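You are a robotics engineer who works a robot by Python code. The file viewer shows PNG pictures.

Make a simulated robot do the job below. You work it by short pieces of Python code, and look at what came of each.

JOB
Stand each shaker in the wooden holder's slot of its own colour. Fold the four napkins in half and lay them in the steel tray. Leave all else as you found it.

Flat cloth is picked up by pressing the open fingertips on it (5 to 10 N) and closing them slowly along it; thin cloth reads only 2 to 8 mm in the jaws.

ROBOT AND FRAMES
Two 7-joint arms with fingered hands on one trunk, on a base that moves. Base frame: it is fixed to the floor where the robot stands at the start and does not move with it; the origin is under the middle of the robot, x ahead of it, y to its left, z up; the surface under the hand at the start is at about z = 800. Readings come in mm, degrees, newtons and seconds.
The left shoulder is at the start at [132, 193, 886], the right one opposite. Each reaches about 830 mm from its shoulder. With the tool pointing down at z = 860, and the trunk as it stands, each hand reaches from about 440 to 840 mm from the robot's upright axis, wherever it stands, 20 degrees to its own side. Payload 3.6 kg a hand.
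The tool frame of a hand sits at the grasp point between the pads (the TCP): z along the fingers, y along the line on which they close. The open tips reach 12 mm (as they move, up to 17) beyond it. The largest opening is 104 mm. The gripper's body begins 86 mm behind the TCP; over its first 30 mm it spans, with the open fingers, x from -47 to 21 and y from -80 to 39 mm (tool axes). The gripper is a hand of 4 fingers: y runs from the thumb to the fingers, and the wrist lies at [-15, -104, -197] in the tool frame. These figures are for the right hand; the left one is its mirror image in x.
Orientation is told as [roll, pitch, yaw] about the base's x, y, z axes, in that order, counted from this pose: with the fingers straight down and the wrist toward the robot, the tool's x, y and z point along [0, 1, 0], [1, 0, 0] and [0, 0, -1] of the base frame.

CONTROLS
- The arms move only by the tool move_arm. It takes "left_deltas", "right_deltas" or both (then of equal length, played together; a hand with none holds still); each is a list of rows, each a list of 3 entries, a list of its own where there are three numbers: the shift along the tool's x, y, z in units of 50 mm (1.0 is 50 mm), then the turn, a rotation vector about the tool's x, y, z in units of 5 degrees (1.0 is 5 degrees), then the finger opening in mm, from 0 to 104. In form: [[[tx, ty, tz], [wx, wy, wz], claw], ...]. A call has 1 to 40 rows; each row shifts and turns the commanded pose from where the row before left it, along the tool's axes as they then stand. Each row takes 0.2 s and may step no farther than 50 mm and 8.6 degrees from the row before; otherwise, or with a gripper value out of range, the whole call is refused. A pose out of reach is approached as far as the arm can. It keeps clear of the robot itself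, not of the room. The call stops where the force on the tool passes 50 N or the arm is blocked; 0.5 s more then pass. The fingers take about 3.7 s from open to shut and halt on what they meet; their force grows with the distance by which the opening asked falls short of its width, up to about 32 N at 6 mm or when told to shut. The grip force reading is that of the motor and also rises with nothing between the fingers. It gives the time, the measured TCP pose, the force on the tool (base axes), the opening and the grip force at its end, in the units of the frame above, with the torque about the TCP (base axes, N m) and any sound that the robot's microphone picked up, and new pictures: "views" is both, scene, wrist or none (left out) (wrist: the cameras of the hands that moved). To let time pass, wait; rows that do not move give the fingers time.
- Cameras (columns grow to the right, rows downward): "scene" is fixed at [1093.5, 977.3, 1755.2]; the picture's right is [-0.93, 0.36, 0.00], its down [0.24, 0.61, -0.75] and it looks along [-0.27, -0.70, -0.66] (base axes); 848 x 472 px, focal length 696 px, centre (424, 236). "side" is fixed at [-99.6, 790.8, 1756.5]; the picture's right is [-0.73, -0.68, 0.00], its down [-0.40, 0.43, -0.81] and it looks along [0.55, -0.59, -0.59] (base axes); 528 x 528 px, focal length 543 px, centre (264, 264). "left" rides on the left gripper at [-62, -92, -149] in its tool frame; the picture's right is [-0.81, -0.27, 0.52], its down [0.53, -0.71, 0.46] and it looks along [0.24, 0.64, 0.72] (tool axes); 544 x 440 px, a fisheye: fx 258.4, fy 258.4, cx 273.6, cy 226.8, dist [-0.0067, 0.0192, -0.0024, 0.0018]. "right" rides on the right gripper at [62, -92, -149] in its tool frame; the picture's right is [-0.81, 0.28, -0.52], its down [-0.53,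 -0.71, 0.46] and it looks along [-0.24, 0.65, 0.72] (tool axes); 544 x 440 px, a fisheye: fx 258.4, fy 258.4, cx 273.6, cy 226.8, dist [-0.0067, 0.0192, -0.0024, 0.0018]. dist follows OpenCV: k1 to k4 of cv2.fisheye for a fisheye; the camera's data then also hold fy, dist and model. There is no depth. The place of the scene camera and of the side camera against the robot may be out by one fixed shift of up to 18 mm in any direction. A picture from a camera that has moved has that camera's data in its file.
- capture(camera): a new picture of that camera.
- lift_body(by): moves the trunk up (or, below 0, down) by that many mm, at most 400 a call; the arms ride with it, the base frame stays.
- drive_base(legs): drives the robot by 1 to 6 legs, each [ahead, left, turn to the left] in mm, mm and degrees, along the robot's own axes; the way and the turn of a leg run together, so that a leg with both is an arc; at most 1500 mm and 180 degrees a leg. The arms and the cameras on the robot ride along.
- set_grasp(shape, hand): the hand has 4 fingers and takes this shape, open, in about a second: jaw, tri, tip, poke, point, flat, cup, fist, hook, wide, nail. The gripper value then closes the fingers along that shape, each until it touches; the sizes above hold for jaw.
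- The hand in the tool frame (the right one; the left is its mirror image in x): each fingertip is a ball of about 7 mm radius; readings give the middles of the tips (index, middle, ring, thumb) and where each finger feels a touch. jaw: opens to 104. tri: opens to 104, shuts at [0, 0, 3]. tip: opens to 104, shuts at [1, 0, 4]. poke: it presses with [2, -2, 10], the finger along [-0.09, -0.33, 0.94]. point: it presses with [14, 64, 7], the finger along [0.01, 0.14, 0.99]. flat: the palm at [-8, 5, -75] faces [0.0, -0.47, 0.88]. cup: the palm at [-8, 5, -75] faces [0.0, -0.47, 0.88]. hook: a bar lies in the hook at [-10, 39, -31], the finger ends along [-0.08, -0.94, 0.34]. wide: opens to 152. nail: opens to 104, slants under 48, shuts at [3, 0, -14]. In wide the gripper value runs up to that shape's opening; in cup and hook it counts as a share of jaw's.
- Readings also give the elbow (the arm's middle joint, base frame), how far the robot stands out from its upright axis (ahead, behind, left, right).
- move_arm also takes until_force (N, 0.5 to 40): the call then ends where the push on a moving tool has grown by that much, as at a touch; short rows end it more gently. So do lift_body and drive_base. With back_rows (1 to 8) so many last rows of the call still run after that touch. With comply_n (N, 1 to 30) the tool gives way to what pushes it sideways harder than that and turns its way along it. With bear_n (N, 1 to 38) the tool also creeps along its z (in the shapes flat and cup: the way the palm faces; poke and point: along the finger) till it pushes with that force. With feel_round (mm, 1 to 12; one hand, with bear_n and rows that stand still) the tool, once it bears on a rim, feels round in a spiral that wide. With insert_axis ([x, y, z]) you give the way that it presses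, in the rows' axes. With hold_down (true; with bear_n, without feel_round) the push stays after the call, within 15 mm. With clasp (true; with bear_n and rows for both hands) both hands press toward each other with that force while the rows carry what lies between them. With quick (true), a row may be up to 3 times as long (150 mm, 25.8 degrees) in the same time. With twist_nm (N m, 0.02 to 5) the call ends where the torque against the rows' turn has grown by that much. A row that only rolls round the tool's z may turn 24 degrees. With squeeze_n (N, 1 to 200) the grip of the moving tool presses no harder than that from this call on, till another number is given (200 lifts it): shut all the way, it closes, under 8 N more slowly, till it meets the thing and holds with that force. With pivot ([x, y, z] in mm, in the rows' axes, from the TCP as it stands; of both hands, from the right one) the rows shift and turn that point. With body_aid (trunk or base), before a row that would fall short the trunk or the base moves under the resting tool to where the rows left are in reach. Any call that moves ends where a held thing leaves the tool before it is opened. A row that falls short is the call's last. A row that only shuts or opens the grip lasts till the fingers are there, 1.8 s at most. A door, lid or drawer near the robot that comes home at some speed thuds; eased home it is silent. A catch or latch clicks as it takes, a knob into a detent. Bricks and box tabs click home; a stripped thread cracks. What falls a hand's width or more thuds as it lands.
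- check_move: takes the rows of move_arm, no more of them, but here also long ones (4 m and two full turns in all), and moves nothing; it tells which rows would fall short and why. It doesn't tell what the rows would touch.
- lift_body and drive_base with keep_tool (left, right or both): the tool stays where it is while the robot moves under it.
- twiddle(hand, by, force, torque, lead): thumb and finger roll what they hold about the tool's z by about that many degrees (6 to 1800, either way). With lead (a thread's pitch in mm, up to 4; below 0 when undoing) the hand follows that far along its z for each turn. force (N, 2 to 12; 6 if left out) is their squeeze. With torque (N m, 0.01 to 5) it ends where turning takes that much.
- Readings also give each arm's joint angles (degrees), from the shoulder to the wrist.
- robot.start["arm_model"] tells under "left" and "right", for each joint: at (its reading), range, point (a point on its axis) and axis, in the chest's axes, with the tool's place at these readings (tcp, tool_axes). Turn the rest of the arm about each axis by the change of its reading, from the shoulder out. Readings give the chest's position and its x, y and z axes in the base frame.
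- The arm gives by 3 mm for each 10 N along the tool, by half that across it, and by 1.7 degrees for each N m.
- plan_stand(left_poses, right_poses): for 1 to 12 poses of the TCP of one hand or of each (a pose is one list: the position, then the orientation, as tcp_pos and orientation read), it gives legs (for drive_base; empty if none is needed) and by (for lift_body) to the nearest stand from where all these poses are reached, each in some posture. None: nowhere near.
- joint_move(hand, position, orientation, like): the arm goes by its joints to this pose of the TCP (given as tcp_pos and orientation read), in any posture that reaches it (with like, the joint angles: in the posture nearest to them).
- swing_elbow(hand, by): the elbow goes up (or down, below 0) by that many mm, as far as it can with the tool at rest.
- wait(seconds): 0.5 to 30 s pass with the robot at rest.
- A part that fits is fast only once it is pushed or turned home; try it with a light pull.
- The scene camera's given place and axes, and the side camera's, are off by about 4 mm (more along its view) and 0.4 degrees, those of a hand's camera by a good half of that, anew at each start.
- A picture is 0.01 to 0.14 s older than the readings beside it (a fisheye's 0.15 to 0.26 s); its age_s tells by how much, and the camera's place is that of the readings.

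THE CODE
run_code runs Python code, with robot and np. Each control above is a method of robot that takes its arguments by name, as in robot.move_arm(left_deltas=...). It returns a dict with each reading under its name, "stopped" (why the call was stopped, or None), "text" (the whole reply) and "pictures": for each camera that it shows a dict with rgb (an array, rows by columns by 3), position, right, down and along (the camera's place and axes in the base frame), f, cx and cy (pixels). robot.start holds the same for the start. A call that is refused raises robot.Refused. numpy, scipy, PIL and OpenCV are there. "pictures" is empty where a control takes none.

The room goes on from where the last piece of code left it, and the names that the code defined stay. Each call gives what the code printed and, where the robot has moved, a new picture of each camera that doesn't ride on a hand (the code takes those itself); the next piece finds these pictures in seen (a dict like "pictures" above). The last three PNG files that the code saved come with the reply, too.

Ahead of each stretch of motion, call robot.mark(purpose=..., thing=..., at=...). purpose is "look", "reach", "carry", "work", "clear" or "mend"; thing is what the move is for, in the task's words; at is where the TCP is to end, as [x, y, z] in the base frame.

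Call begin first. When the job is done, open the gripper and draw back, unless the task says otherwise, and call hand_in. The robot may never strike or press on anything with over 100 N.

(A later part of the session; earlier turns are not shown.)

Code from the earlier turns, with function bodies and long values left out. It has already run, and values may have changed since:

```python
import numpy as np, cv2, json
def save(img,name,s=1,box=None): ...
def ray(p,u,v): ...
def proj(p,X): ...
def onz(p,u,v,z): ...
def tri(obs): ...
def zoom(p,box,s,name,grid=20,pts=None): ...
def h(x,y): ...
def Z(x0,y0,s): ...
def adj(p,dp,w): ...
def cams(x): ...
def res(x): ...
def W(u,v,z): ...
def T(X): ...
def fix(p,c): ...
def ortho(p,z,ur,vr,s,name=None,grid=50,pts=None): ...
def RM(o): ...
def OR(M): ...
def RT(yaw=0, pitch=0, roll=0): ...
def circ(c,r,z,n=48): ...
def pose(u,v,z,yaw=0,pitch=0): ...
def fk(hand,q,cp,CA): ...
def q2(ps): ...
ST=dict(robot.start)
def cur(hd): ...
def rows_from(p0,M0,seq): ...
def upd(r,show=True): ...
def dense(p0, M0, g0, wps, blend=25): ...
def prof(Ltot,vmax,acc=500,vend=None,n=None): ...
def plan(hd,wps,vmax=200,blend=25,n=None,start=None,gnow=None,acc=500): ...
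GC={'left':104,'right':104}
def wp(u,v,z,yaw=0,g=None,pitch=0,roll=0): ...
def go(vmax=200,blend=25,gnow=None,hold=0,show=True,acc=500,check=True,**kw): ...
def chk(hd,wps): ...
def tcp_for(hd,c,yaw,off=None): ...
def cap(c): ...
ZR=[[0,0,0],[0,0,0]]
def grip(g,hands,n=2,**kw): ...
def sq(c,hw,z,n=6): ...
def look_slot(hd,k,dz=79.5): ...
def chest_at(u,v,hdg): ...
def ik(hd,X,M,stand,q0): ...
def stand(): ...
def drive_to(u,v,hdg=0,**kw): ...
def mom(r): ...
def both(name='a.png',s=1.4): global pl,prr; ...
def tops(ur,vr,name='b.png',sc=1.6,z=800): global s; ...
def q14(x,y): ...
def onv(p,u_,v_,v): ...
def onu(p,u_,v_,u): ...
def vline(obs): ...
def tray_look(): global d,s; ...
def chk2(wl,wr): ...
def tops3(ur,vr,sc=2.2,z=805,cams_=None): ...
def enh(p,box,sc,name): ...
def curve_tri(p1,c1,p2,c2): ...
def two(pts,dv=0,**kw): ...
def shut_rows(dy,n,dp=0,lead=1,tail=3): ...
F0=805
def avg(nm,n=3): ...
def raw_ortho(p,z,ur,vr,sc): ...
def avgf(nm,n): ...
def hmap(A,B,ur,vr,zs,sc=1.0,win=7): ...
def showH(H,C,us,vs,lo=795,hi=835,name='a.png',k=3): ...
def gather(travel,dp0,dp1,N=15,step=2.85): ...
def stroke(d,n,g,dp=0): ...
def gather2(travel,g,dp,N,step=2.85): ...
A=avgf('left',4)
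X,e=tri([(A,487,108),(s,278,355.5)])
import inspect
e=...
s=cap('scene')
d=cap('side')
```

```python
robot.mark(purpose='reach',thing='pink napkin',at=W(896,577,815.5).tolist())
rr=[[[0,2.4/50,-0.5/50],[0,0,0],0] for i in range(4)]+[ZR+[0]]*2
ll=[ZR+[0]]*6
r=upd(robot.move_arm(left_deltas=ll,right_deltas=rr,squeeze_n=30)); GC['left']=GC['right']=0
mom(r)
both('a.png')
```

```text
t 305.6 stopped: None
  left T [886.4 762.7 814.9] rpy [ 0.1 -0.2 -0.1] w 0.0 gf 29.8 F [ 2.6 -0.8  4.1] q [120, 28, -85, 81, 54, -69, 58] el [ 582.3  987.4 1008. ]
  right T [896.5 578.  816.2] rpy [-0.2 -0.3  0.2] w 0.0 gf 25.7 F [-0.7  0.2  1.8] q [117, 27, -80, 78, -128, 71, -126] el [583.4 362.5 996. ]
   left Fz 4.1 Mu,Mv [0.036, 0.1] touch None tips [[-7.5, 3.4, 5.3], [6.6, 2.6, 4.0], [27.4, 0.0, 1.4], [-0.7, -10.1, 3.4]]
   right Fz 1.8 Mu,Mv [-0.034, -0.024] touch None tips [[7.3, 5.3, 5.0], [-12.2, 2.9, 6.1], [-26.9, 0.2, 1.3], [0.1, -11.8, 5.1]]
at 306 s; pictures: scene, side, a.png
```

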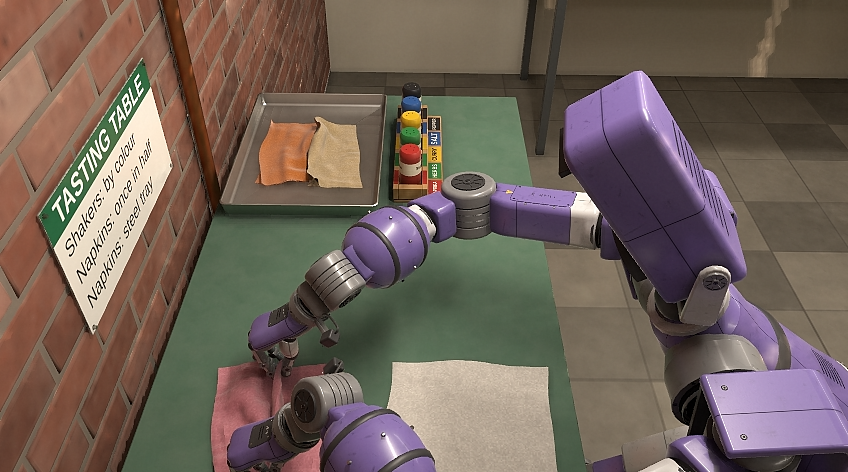

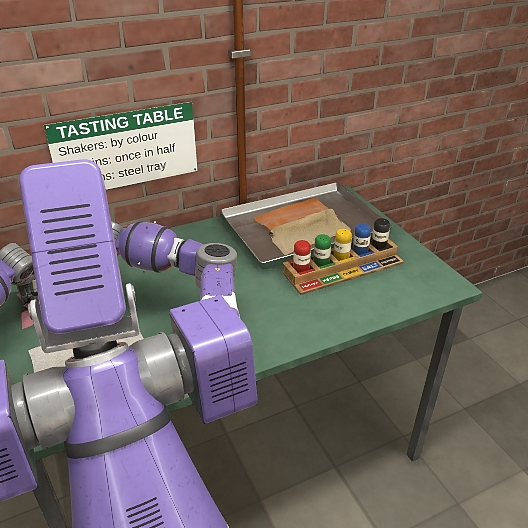

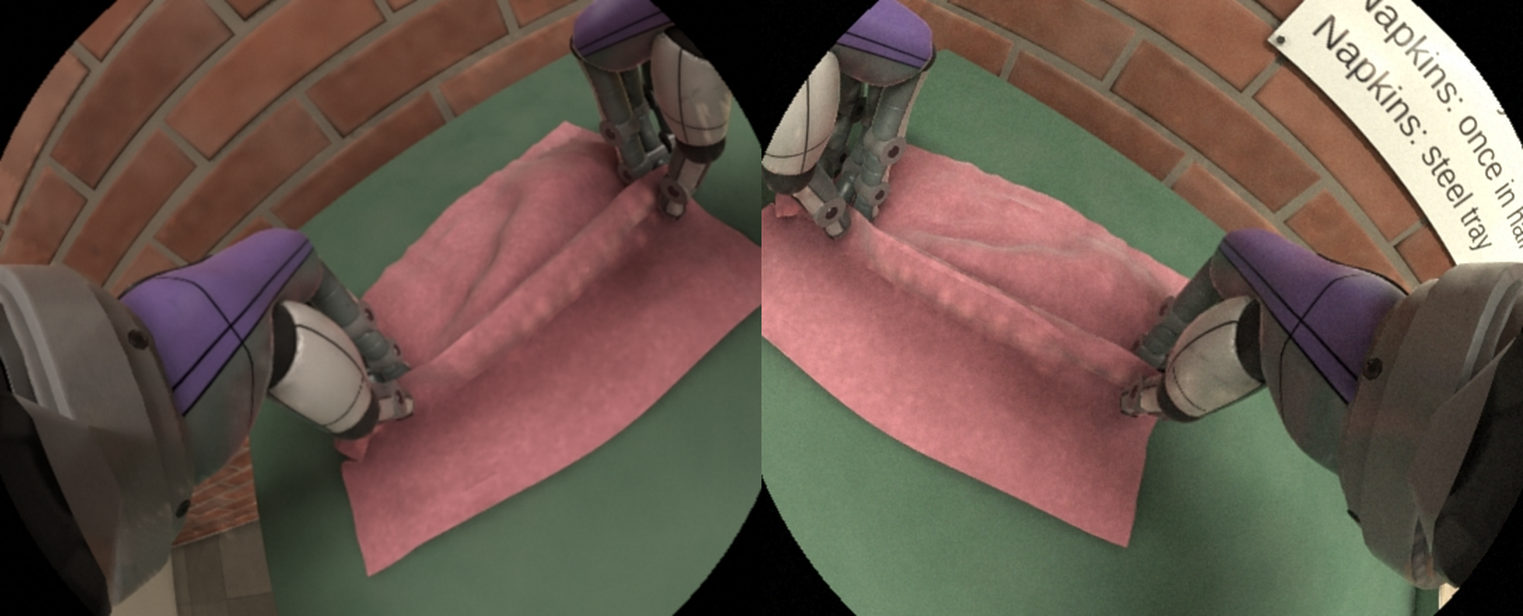

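```python
robot.mark(purpose='carry',thing='pink napkin',at=W(875,670,1010).tolist())
r=go(left=[wp(890,763,860,0,0,0),wp(885,764,940,0,0,0),wp(875,765,1010,0,0,0)],right=[wp(894,578,860,0,0,0),wp(885,577,940,0,0,0),wp(875,576,1010,0,0,0)],vmax=140,hold=2)
both('a.png')
s=cap('scene'); zoom(s,(150,260,410,472),4,'b.png',20)
```

```text
t 308.6 stopped: None
  left T [ 874.7  765.1 1008. ] rpy [ 0.1 -0.1 -0.1] w 0.0 gf 30.0 F [ 0.6 -1.  -0.2] q [139, 26, -78, 75, 68, -86, 48] el [ 581.1  974.1 1103. ]
  right T [ 874.9  575.8 1008.3] rpy [-0.1  0.2  0.2] w 0.0 gf 30.2 F [ 0.1  0.6 -0.2] q [136, 25, -72, 75, -115, 88, -134] el [ 584.2  371.4 1091. ]
at 309 s; pictures: scene, side, a.png, b.png
```

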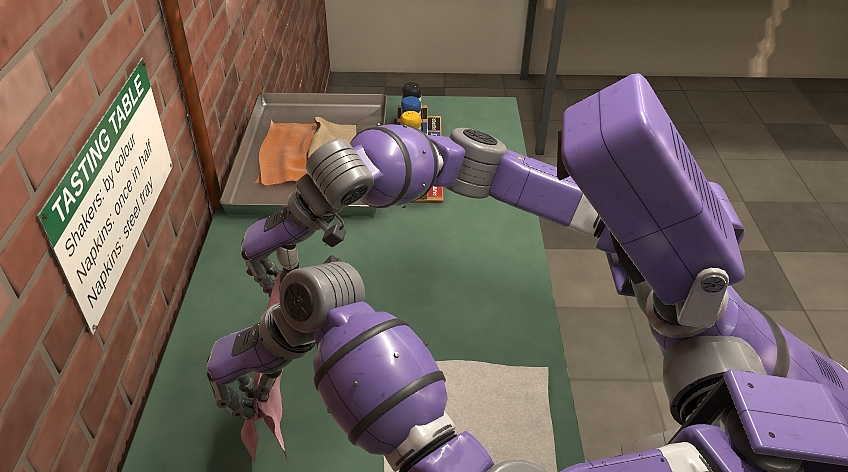

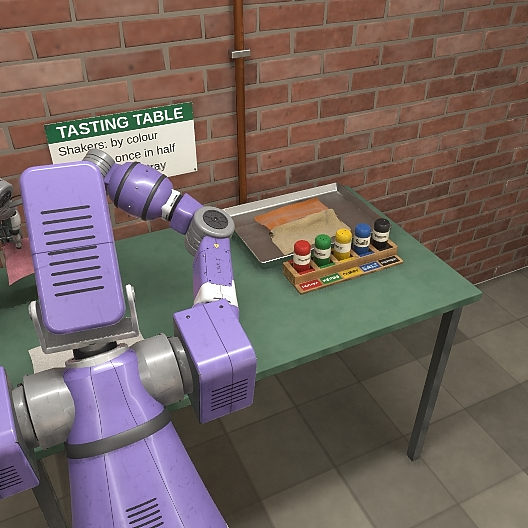

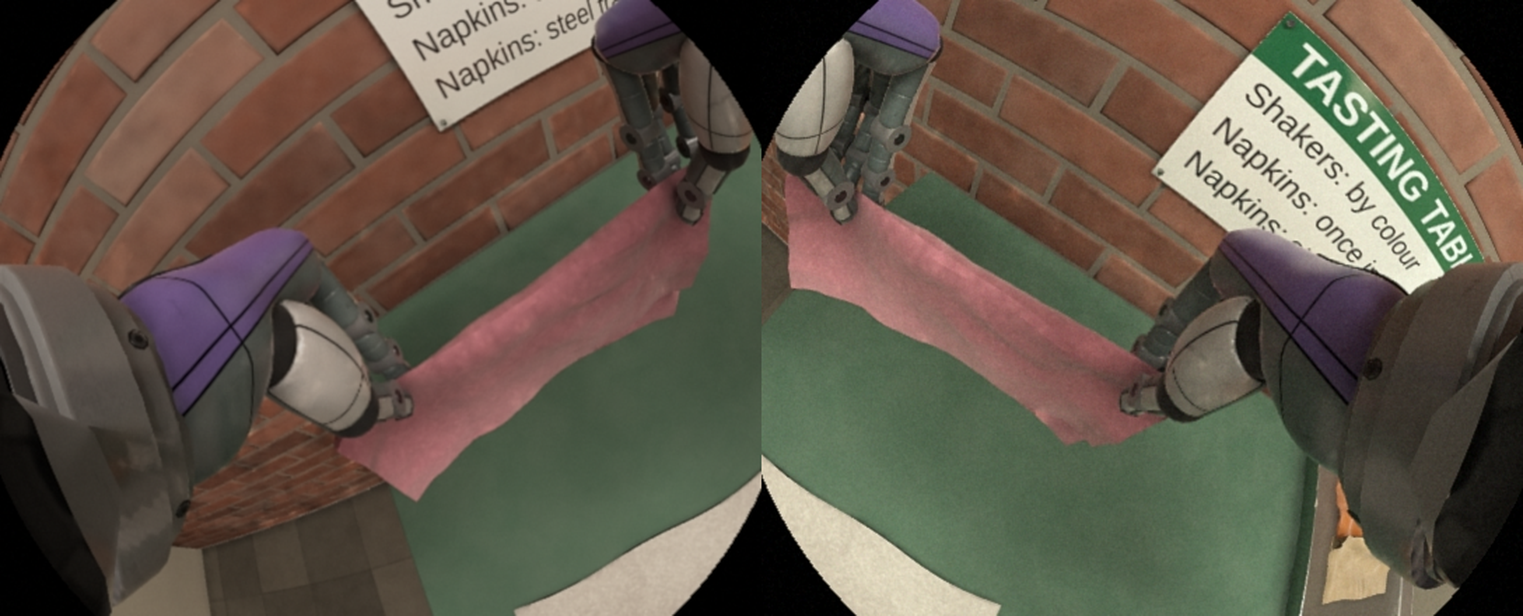

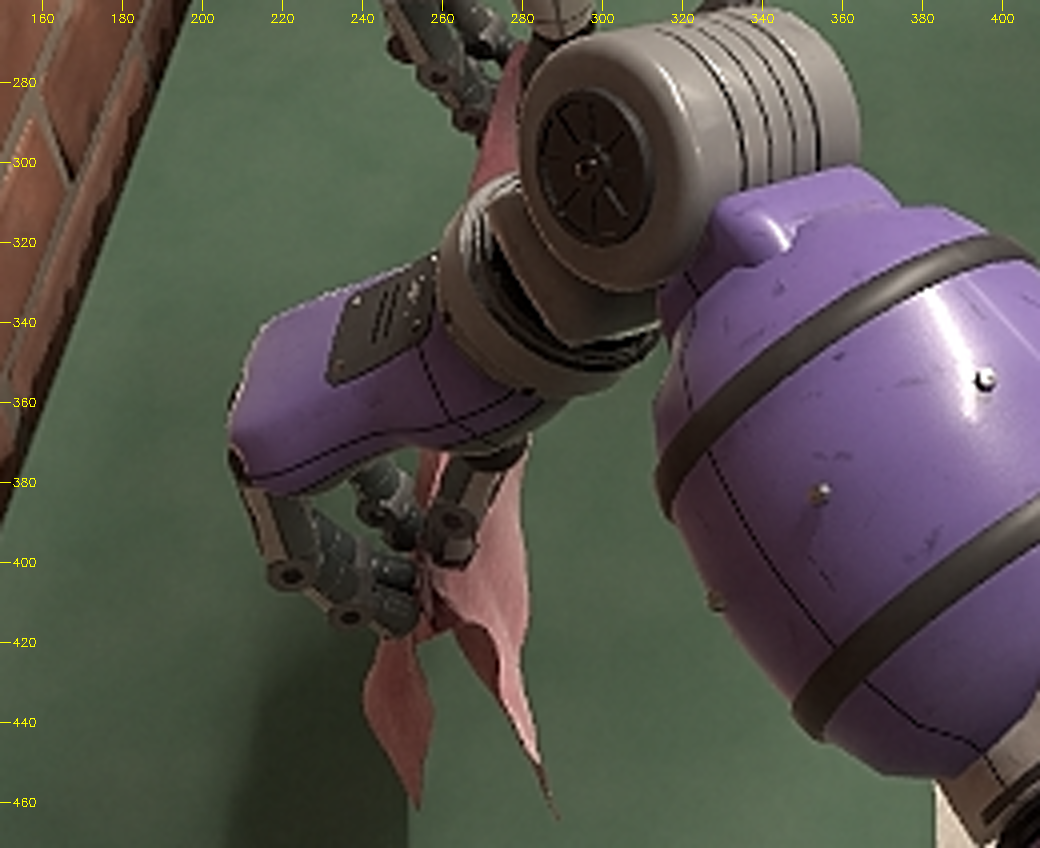

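```python
pl=avg('left',6); prr=avg('right',6); d=avg('side',6); s=avg('scene',4)
zoom(pl,(220,80,544,380),4,'a.png',20); zoom(prr,(0,80,324,380),4,'b.png',20); zoom(d,(0,200,80,320),8,'c.png',10)
```

```text
at 309 s; pictures: a.png, b.png, c.png
```

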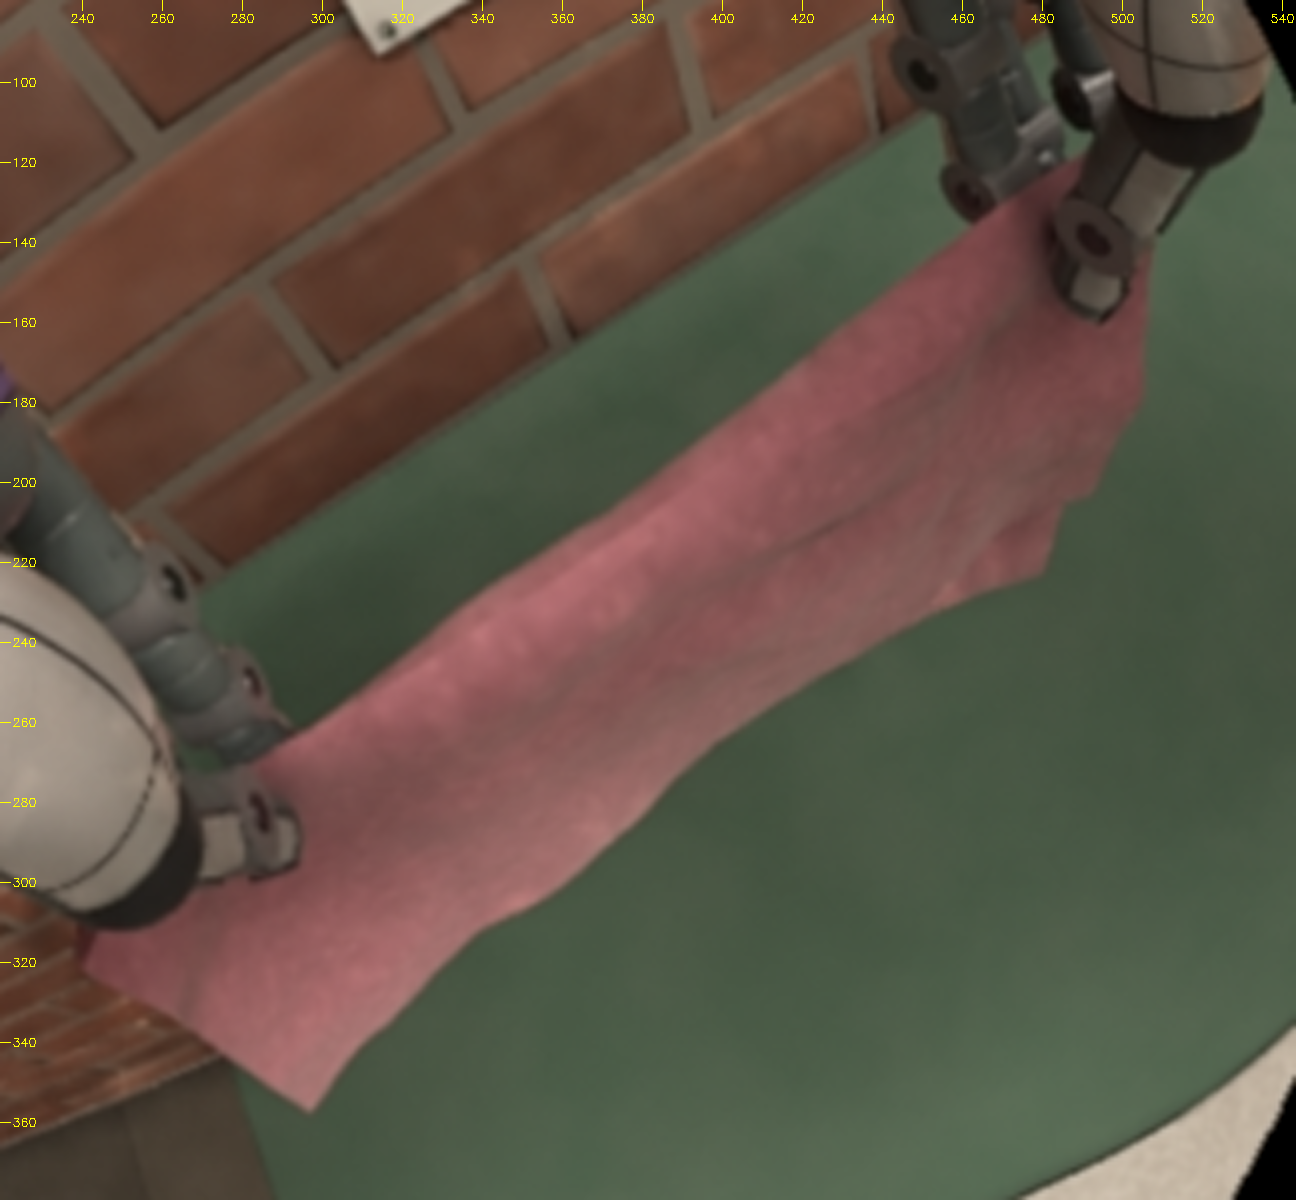

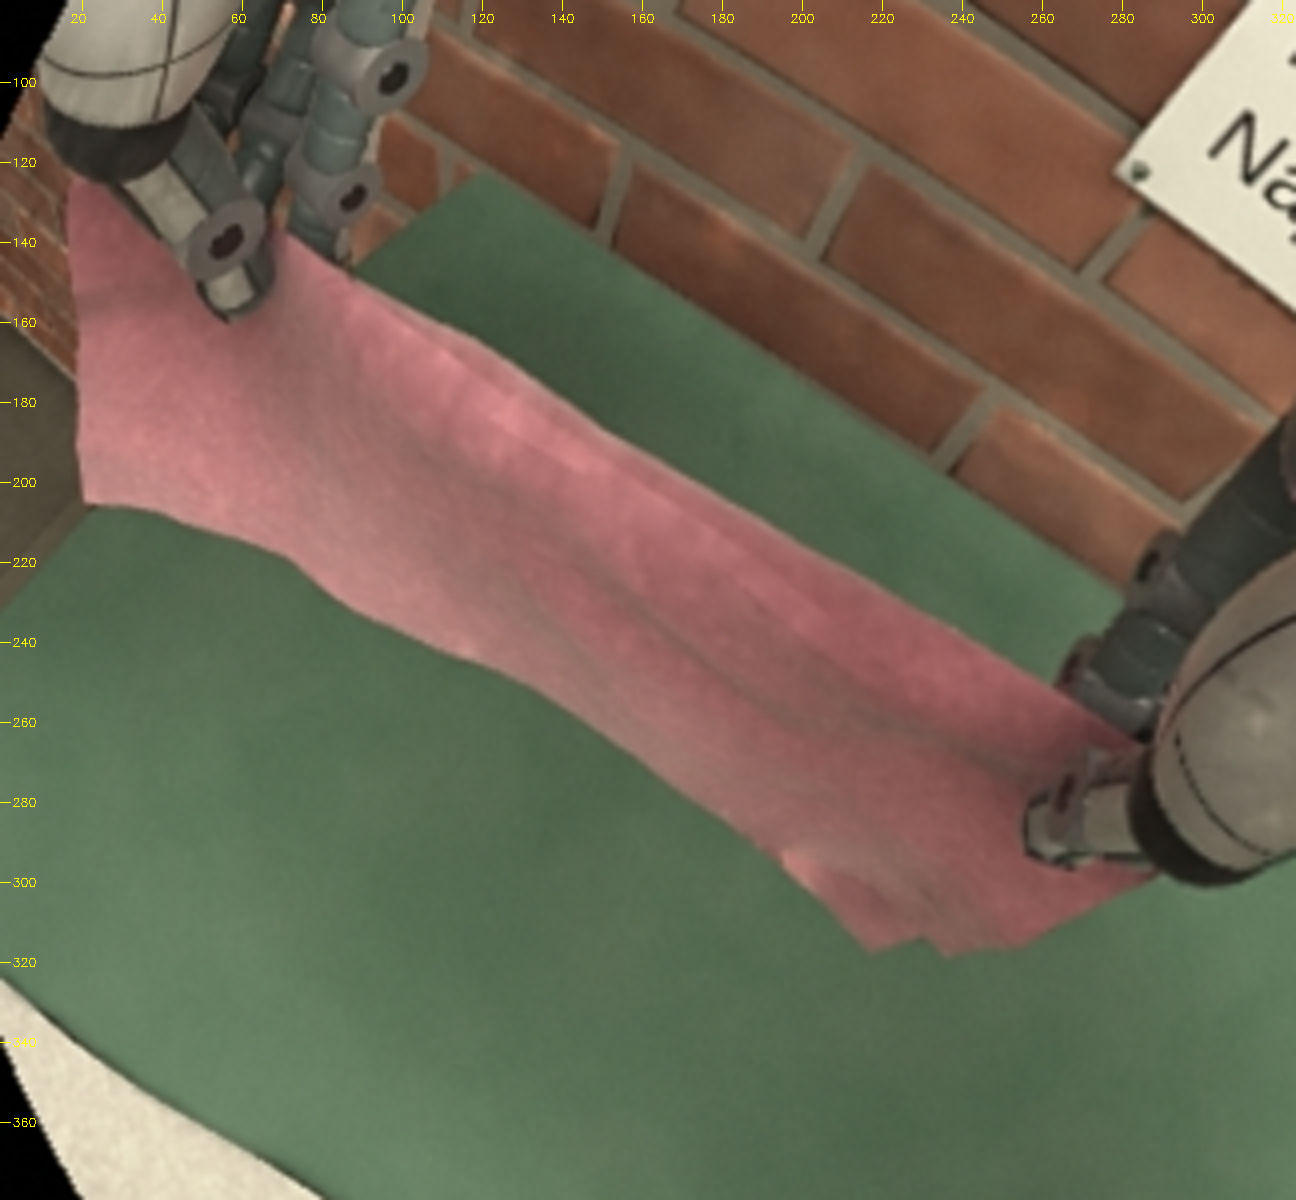

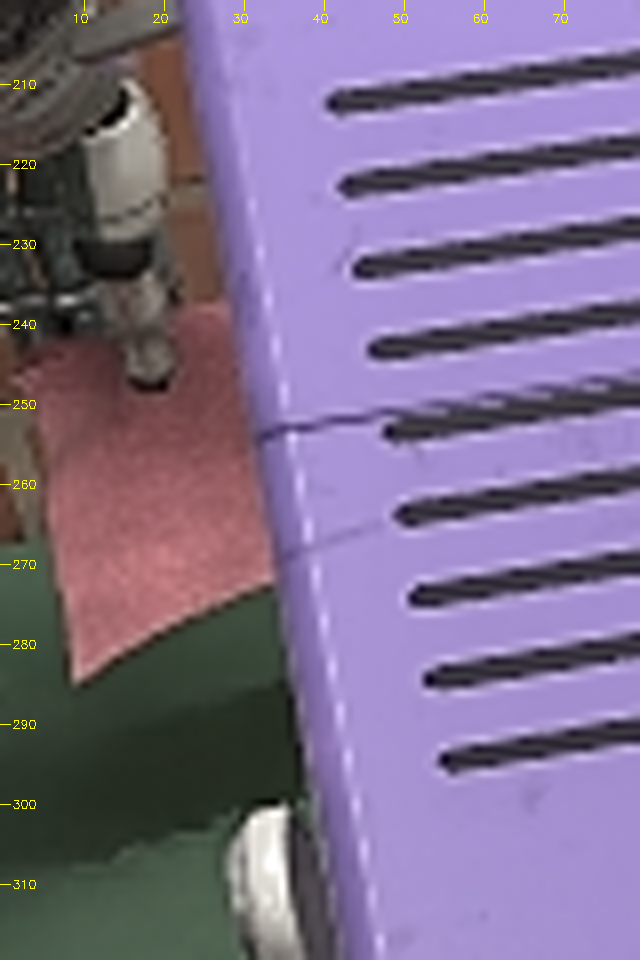

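```python
X,e=tri([(pl,297,357),(prr,20.5,204.5)]);print('near-left',T(X),e, 'scene proj',proj(s,X),'side',proj(d,X))
X,e=tri([(pl,480,222.5),(prr,217,317)]);print('near-right',T(X),e)
X,e=tri([(pl,492,203),(prr,236,318)]);print('near-right2',T(X),e)
X,e=tri([(pl,505,180),(prr,255,315)]);print('near-right3',T(X),e)
X,e=tri([(pl,240.5,321),(prr,18,125)]);print('left top',T(X),e)
X,e=tri([(pl,455,230),(prr,195,293)]);print('edge',T(X),e)
for v in (790,800,810,820,830): print(v,'far-left',onv(s,254,462,v),'near-left',onv(s,289,465,v))
zoom(s,(220,360,320,472),9,'a.png',10)
```

```text
near-left [838.9 814.8 906.8] [[-0.0, -0.3], [-0.3, 0.1]] scene proj [289.1 468. ] side [ 10.1 287.3]
near-right [871.8 565.2 867.6] [[0.1, -0.2], [-0.2, 0.0]]
near-right2 [870.7 553.5 900.2] [[-0.1, -0.4], [-0.3, 0.2]]
near-right3 [863.8 554.1 949.6] [[-0.6, -1.2], [-0.8, 1.0]]
left top [ 858.9  804.8 1005.8] [[-0.3, -0.6], [-0.5, 0.5]]
edge [877.5 603.5 886.6] [[-0.3, -0.7], [-0.5, 0.5]]
790 far-left [893.9 790.  878.8] near-left [846.7 790.  872. ]
800 far-left [889.5 800.  895.8] near-left [843.2 800.  889.1]
810 far-left [885.1 810.  912.8] near-left [839.8 810.  906.2]
820 far-left [880.7 820.  929.7] near-left [836.3 820.  923.3]
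830 far-left [876.3 830.  946.7] near-left [832.8 830.  940.4]
at 309 s; pictures: a.png
```

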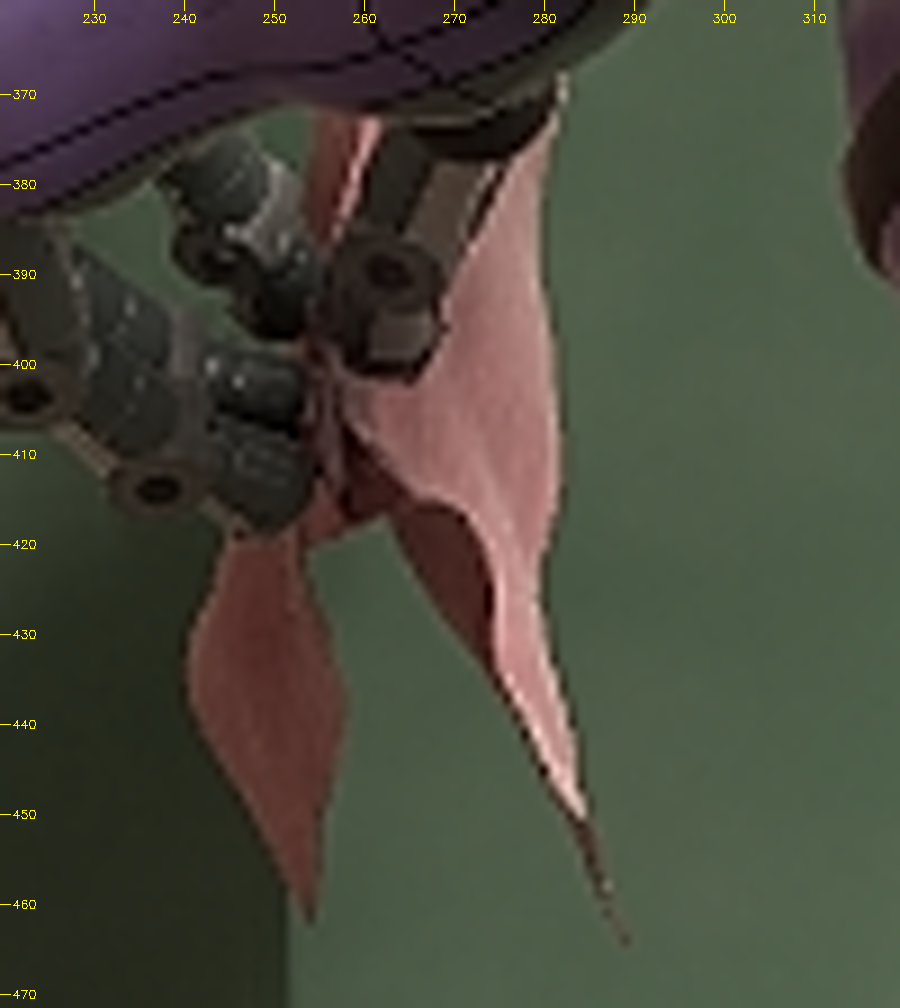

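```python
robot.mark(purpose='carry',thing='pink napkin',at=W(930,-52,1008).tolist())
r=drive_to(258,-52,0)
pl=avg('left',4); prr=avg('right',4); d=avg('side',6); s=avg('scene',6)
save(np.hstack([pl['rgb'],prr['rgb']]),'a.png',1.4)
zoom(s,(215,20,395,220),6,'c.png',20); zoom(d,(200,100,380,260),6,'b.png',20)
```

```text
t 316.1 stopped: None
  left T [ 928.4   37.4 1007.8] rpy [ 0.1 -0.1 -0.5] w 0.0 gf 30.1 F [ 0.7 -1.1  0. ] q [139, 26, -78, 75, 68, -86, 48] el [ 636.4  247.9 1103. ]
  right T [ 927.5 -151.8 1008.5] rpy [-0.1  0.2 -0.1] w 0.0 gf 30.5 F [-0.1  0.6 -0.1] q [136, 25, -72, 75, -115, 88, -134] el [ 636.  -353.9 1091. ]
stand [255.9 -52.3  -0.4] [720.0, 290.0, 380.0, 380.0]
at 317 s; pictures: scene, side, a.png, c.png, b.png
```

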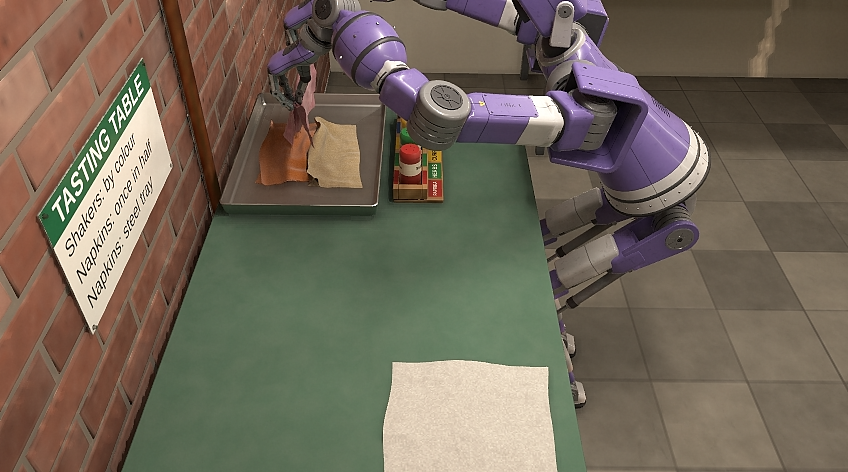

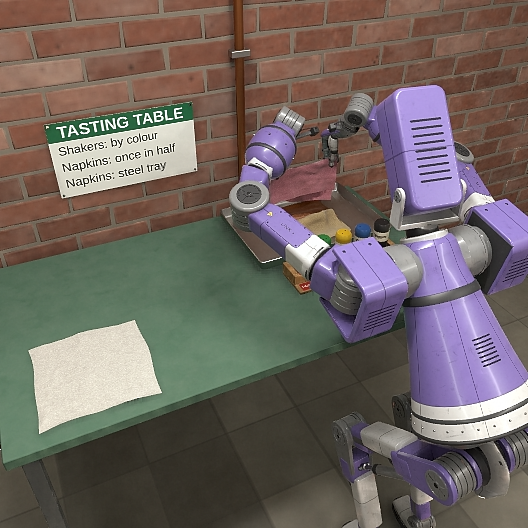

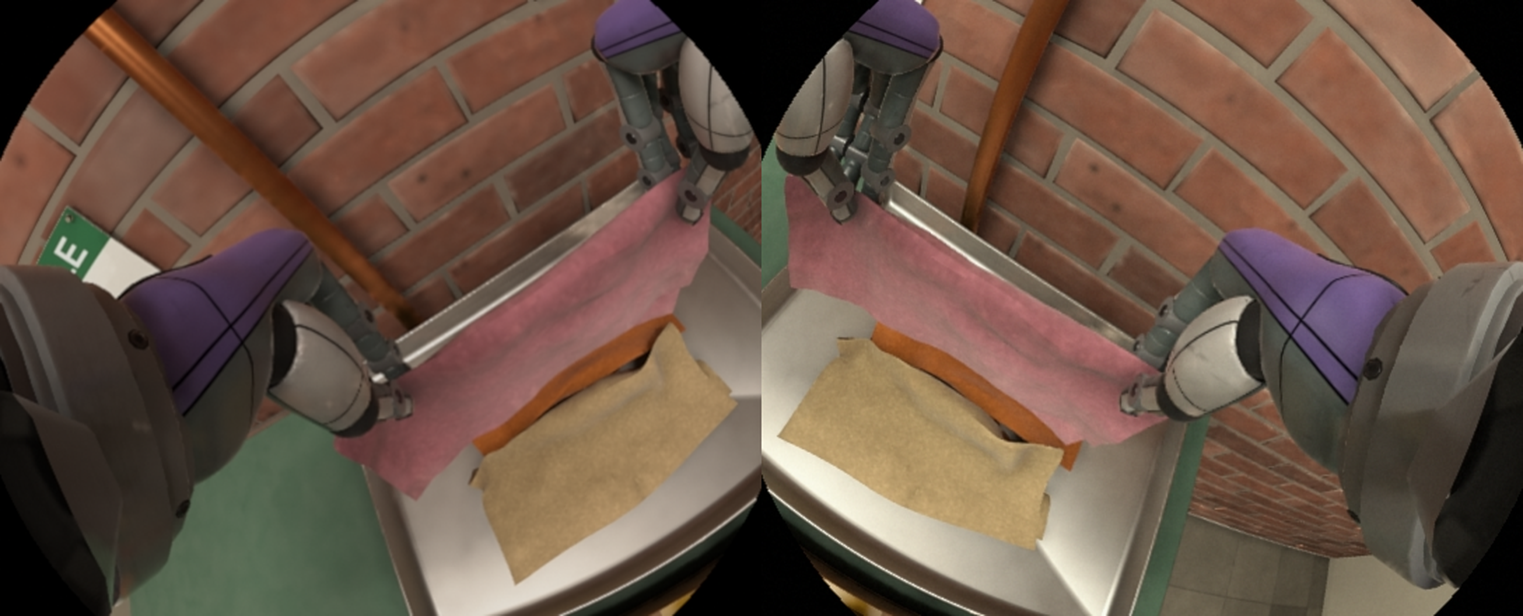

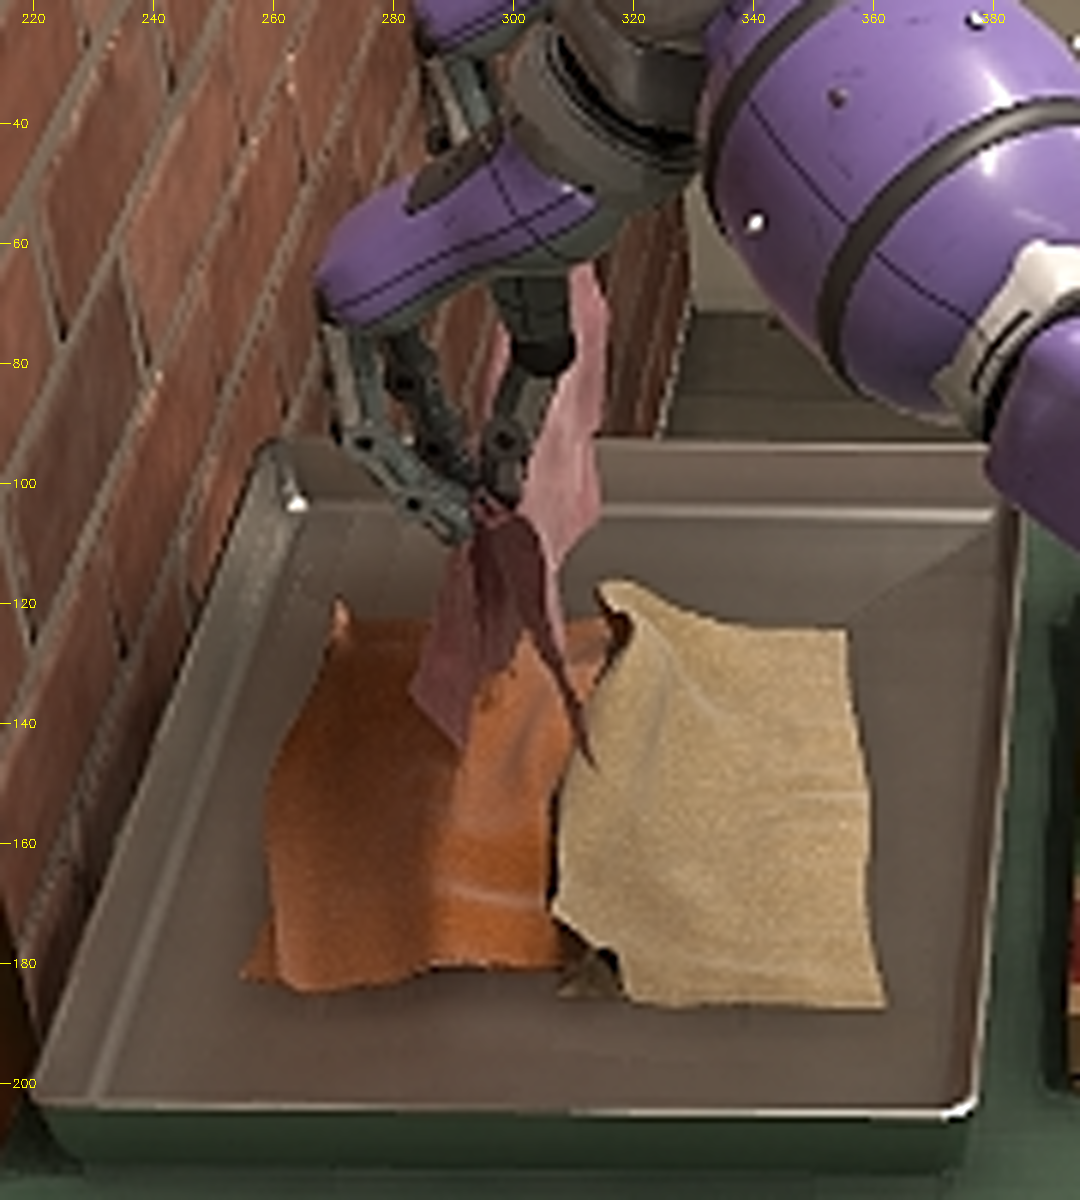

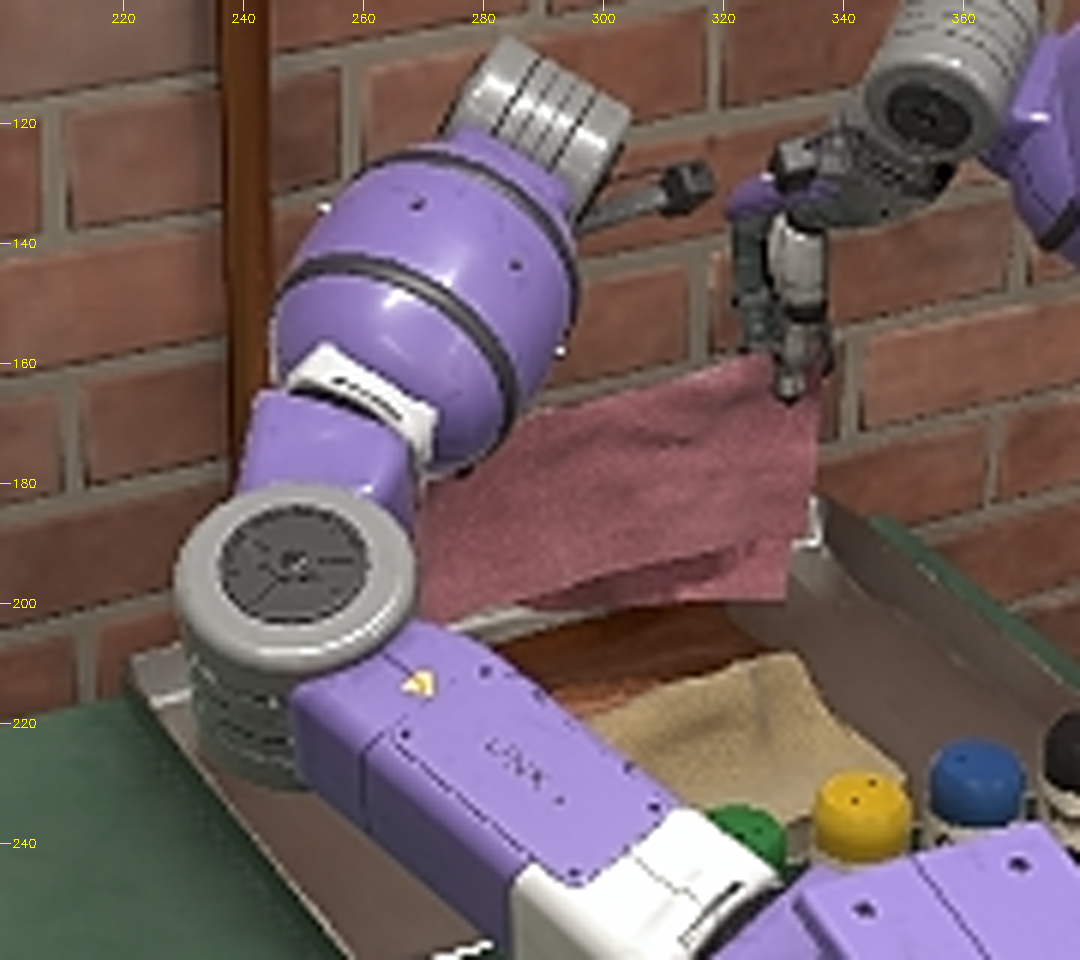

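```python
for nm,pts in (('far',[(330,199),(318,199),(305,200),(290,200.5)]),('near',[(333,188),(320,190.5),(305,194),(290,199),(271,202)])):
    for x,y in pts:
        print(nm,(x,y),[np.round(onu(d,x,y,u)).tolist() for u in (900,915,930,945)])
# near edge seen by wrists: intersect with u planes
for x,y in [(417,500),(470,440),(520,408),(550,380),(620,335)]:
    print('L',[np.round(onu(pl,*q14(x,y),u)).tolist() for u in (890,900,915,930)])
for v in (75,85,95): print(v,'far-left',onv(s,292,145,v),'near-left',onv(s,314,148,v),'far bulge',onv(s,283.5,135,v))
print('check TCP proj',proj(s,ST['left_tcp_pos']),proj(d,ST['right_tcp_pos']))
for nm,(x,y) in dict(oLn=(308,180),oLf=(262,184),oLf2=(255,183),oRf=(272,123),oRn=(316,123),omid=(259,152)).items(): print(nm,onz(s,x,y,809))
```

```text
far (330, 199) [[900.0, -141.0, 891.0], [915.0, -151.0, 881.0], [930.0, -161.0, 870.0], [945.0, -171.0, 860.0]]
far (318, 199) [[900.0, -97.0, 902.0], [915.0, -106.0, 892.0], [930.0, -115.0, 882.0], [945.0, -125.0, 872.0]]
far (305, 200) [[900.0, -50.0, 909.0], [915.0, -59.0, 900.0], [930.0, -67.0, 890.0], [945.0, -76.0, 880.0]]
far (290, 200.5) [[900.0, 3.0, 921.0], [915.0, -5.0, 911.0], [930.0, -13.0, 901.0], [945.0, -21.0, 892.0]]
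near (333, 188) [[900.0, -149.0, 928.0], [915.0, -159.0, 919.0], [930.0, -169.0, 909.0], [945.0, -179.0, 899.0]]
near (320, 190.5) [[900.0, -102.0, 930.0], [915.0, -111.0, 921.0], [930.0, -121.0, 911.0], [945.0, -130.0, 902.0]]
near (305, 194) [[900.0, -49.0, 931.0], [915.0, -57.0, 921.0], [930.0, -66.0, 912.0], [945.0, -75.0, 902.0]]
near (290, 199) [[900.0, 3.0, 926.0], [915.0, -5.0, 916.0], [930.0, -13.0, 907.0], [945.0, -21.0, 897.0]]
near (271, 202) [[900.0, 68.0, 931.0], [915.0, 60.0, 922.0], [930.0, 53.0, 912.0], [945.0, 45.0, 903.0]]
L [[890.0, 81.0, 919.0], [900.0, 101.0, 874.0], [915.0, 131.0, 806.0], [930.0, 161.0, 739.0]]
L [[890.0, 14.0, 990.0], [900.0, 21.0, 958.0], [915.0, 31.0, 911.0], [930.0, 42.0, 864.0]]
L [[890.0, -15.0, 994.0], [900.0, -13.0, 964.0], [915.0, -11.0, 918.0], [930.0, -9.0, 872.0]]
L [[890.0, -33.0, 1006.0], [900.0, -34.0, 977.0], [915.0, -37.0, 934.0], [930.0, -40.0, 891.0]]
L [[890.0, -71.0, 1002.0], [900.0, -79.0, 973.0], [915.0, -93.0, 929.0], [930.0, -106.0, 886.0]]
75 far-left [941.8  75.  916.6] near-left [896.1  75.  909.7] far bulge [956.7  75.  941.3]
85 far-left [939.6  85.  923.4] near-left [894.3  85.  916.5] far bulge [954.4  85.  947.8]
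95 far-left [937.3  95.  930.1] near-left [892.4  95.  923.3] far bulge [952.   95.  954.4]
check TCP proj [296.2  97.8] [331.  160.9]
oLn [ 878.3 -283.4  809. ]
oLf [ 977.2 -303.8  809. ]
oLf2 [ 991.  -312.7  809. ]
oRf [ 905.2 -543.9  809. ]
oRn [ 802.8 -506.9  809. ]
omid [ 959.6 -429.4  809. ]
at 317 s; pictures: none, as the robot has not moved
```

```python
robot.mark(purpose='carry',thing='pink napkin',at=W(1001,44,F0+46).tolist())
L=[(926,42,158),(925,44,148),(925,45,135),(927,46,110),(965,46,94),(1010,45,70),(1002,44,46)]
R=[(935,-146,158),(938,-144,148),(946,-143,135),(945,-142,115),(960,-141,105),(978,-139,95),(982,-137,91)]
r=go(left=[wp(u,v,F0+h_,0,0,0) for u,v,h_ in L],right=[wp(u,v,F0+h_,0,0,0) for u,v,h_ in R],vmax=70,blend=8,hold=2)
def look2():
    global pl,prr,s,d
    pl=avg('left',3); prr=avg('right',3); d=avg('side',5); s=avg('scene',6)
    save(np.hstack([pl['rgb'],prr['rgb']]),'a.png',1.4)
    zoom(s,(225,80,365,200),8,'c.png',20); zoom(d,(230,130,370,250),7,'b.png',20)
look2()
```

```text
t 321.1 stopped: None
  left T [1002.3   43.4  850.2] rpy [0.1 0.1 0. ] w 0.0 gf 30.7 F [ 0.5 -0.5  0.3] q [124, 19, -81, 58, 60, -67, 42] el [ 655.2  213.4 1024. ]
  right T [ 982.5 -137.1  895.5] rpy [-0.2  0.3 -0.1] w 0.0 gf 30.2 F [-0.4  0.2 -0.2] q [126, 19, -77, 63, -121, 74, -136] el [ 652.  -323.1 1039. ]
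at 321 s; pictures: scene, side, a.png, c.png, b.png
```

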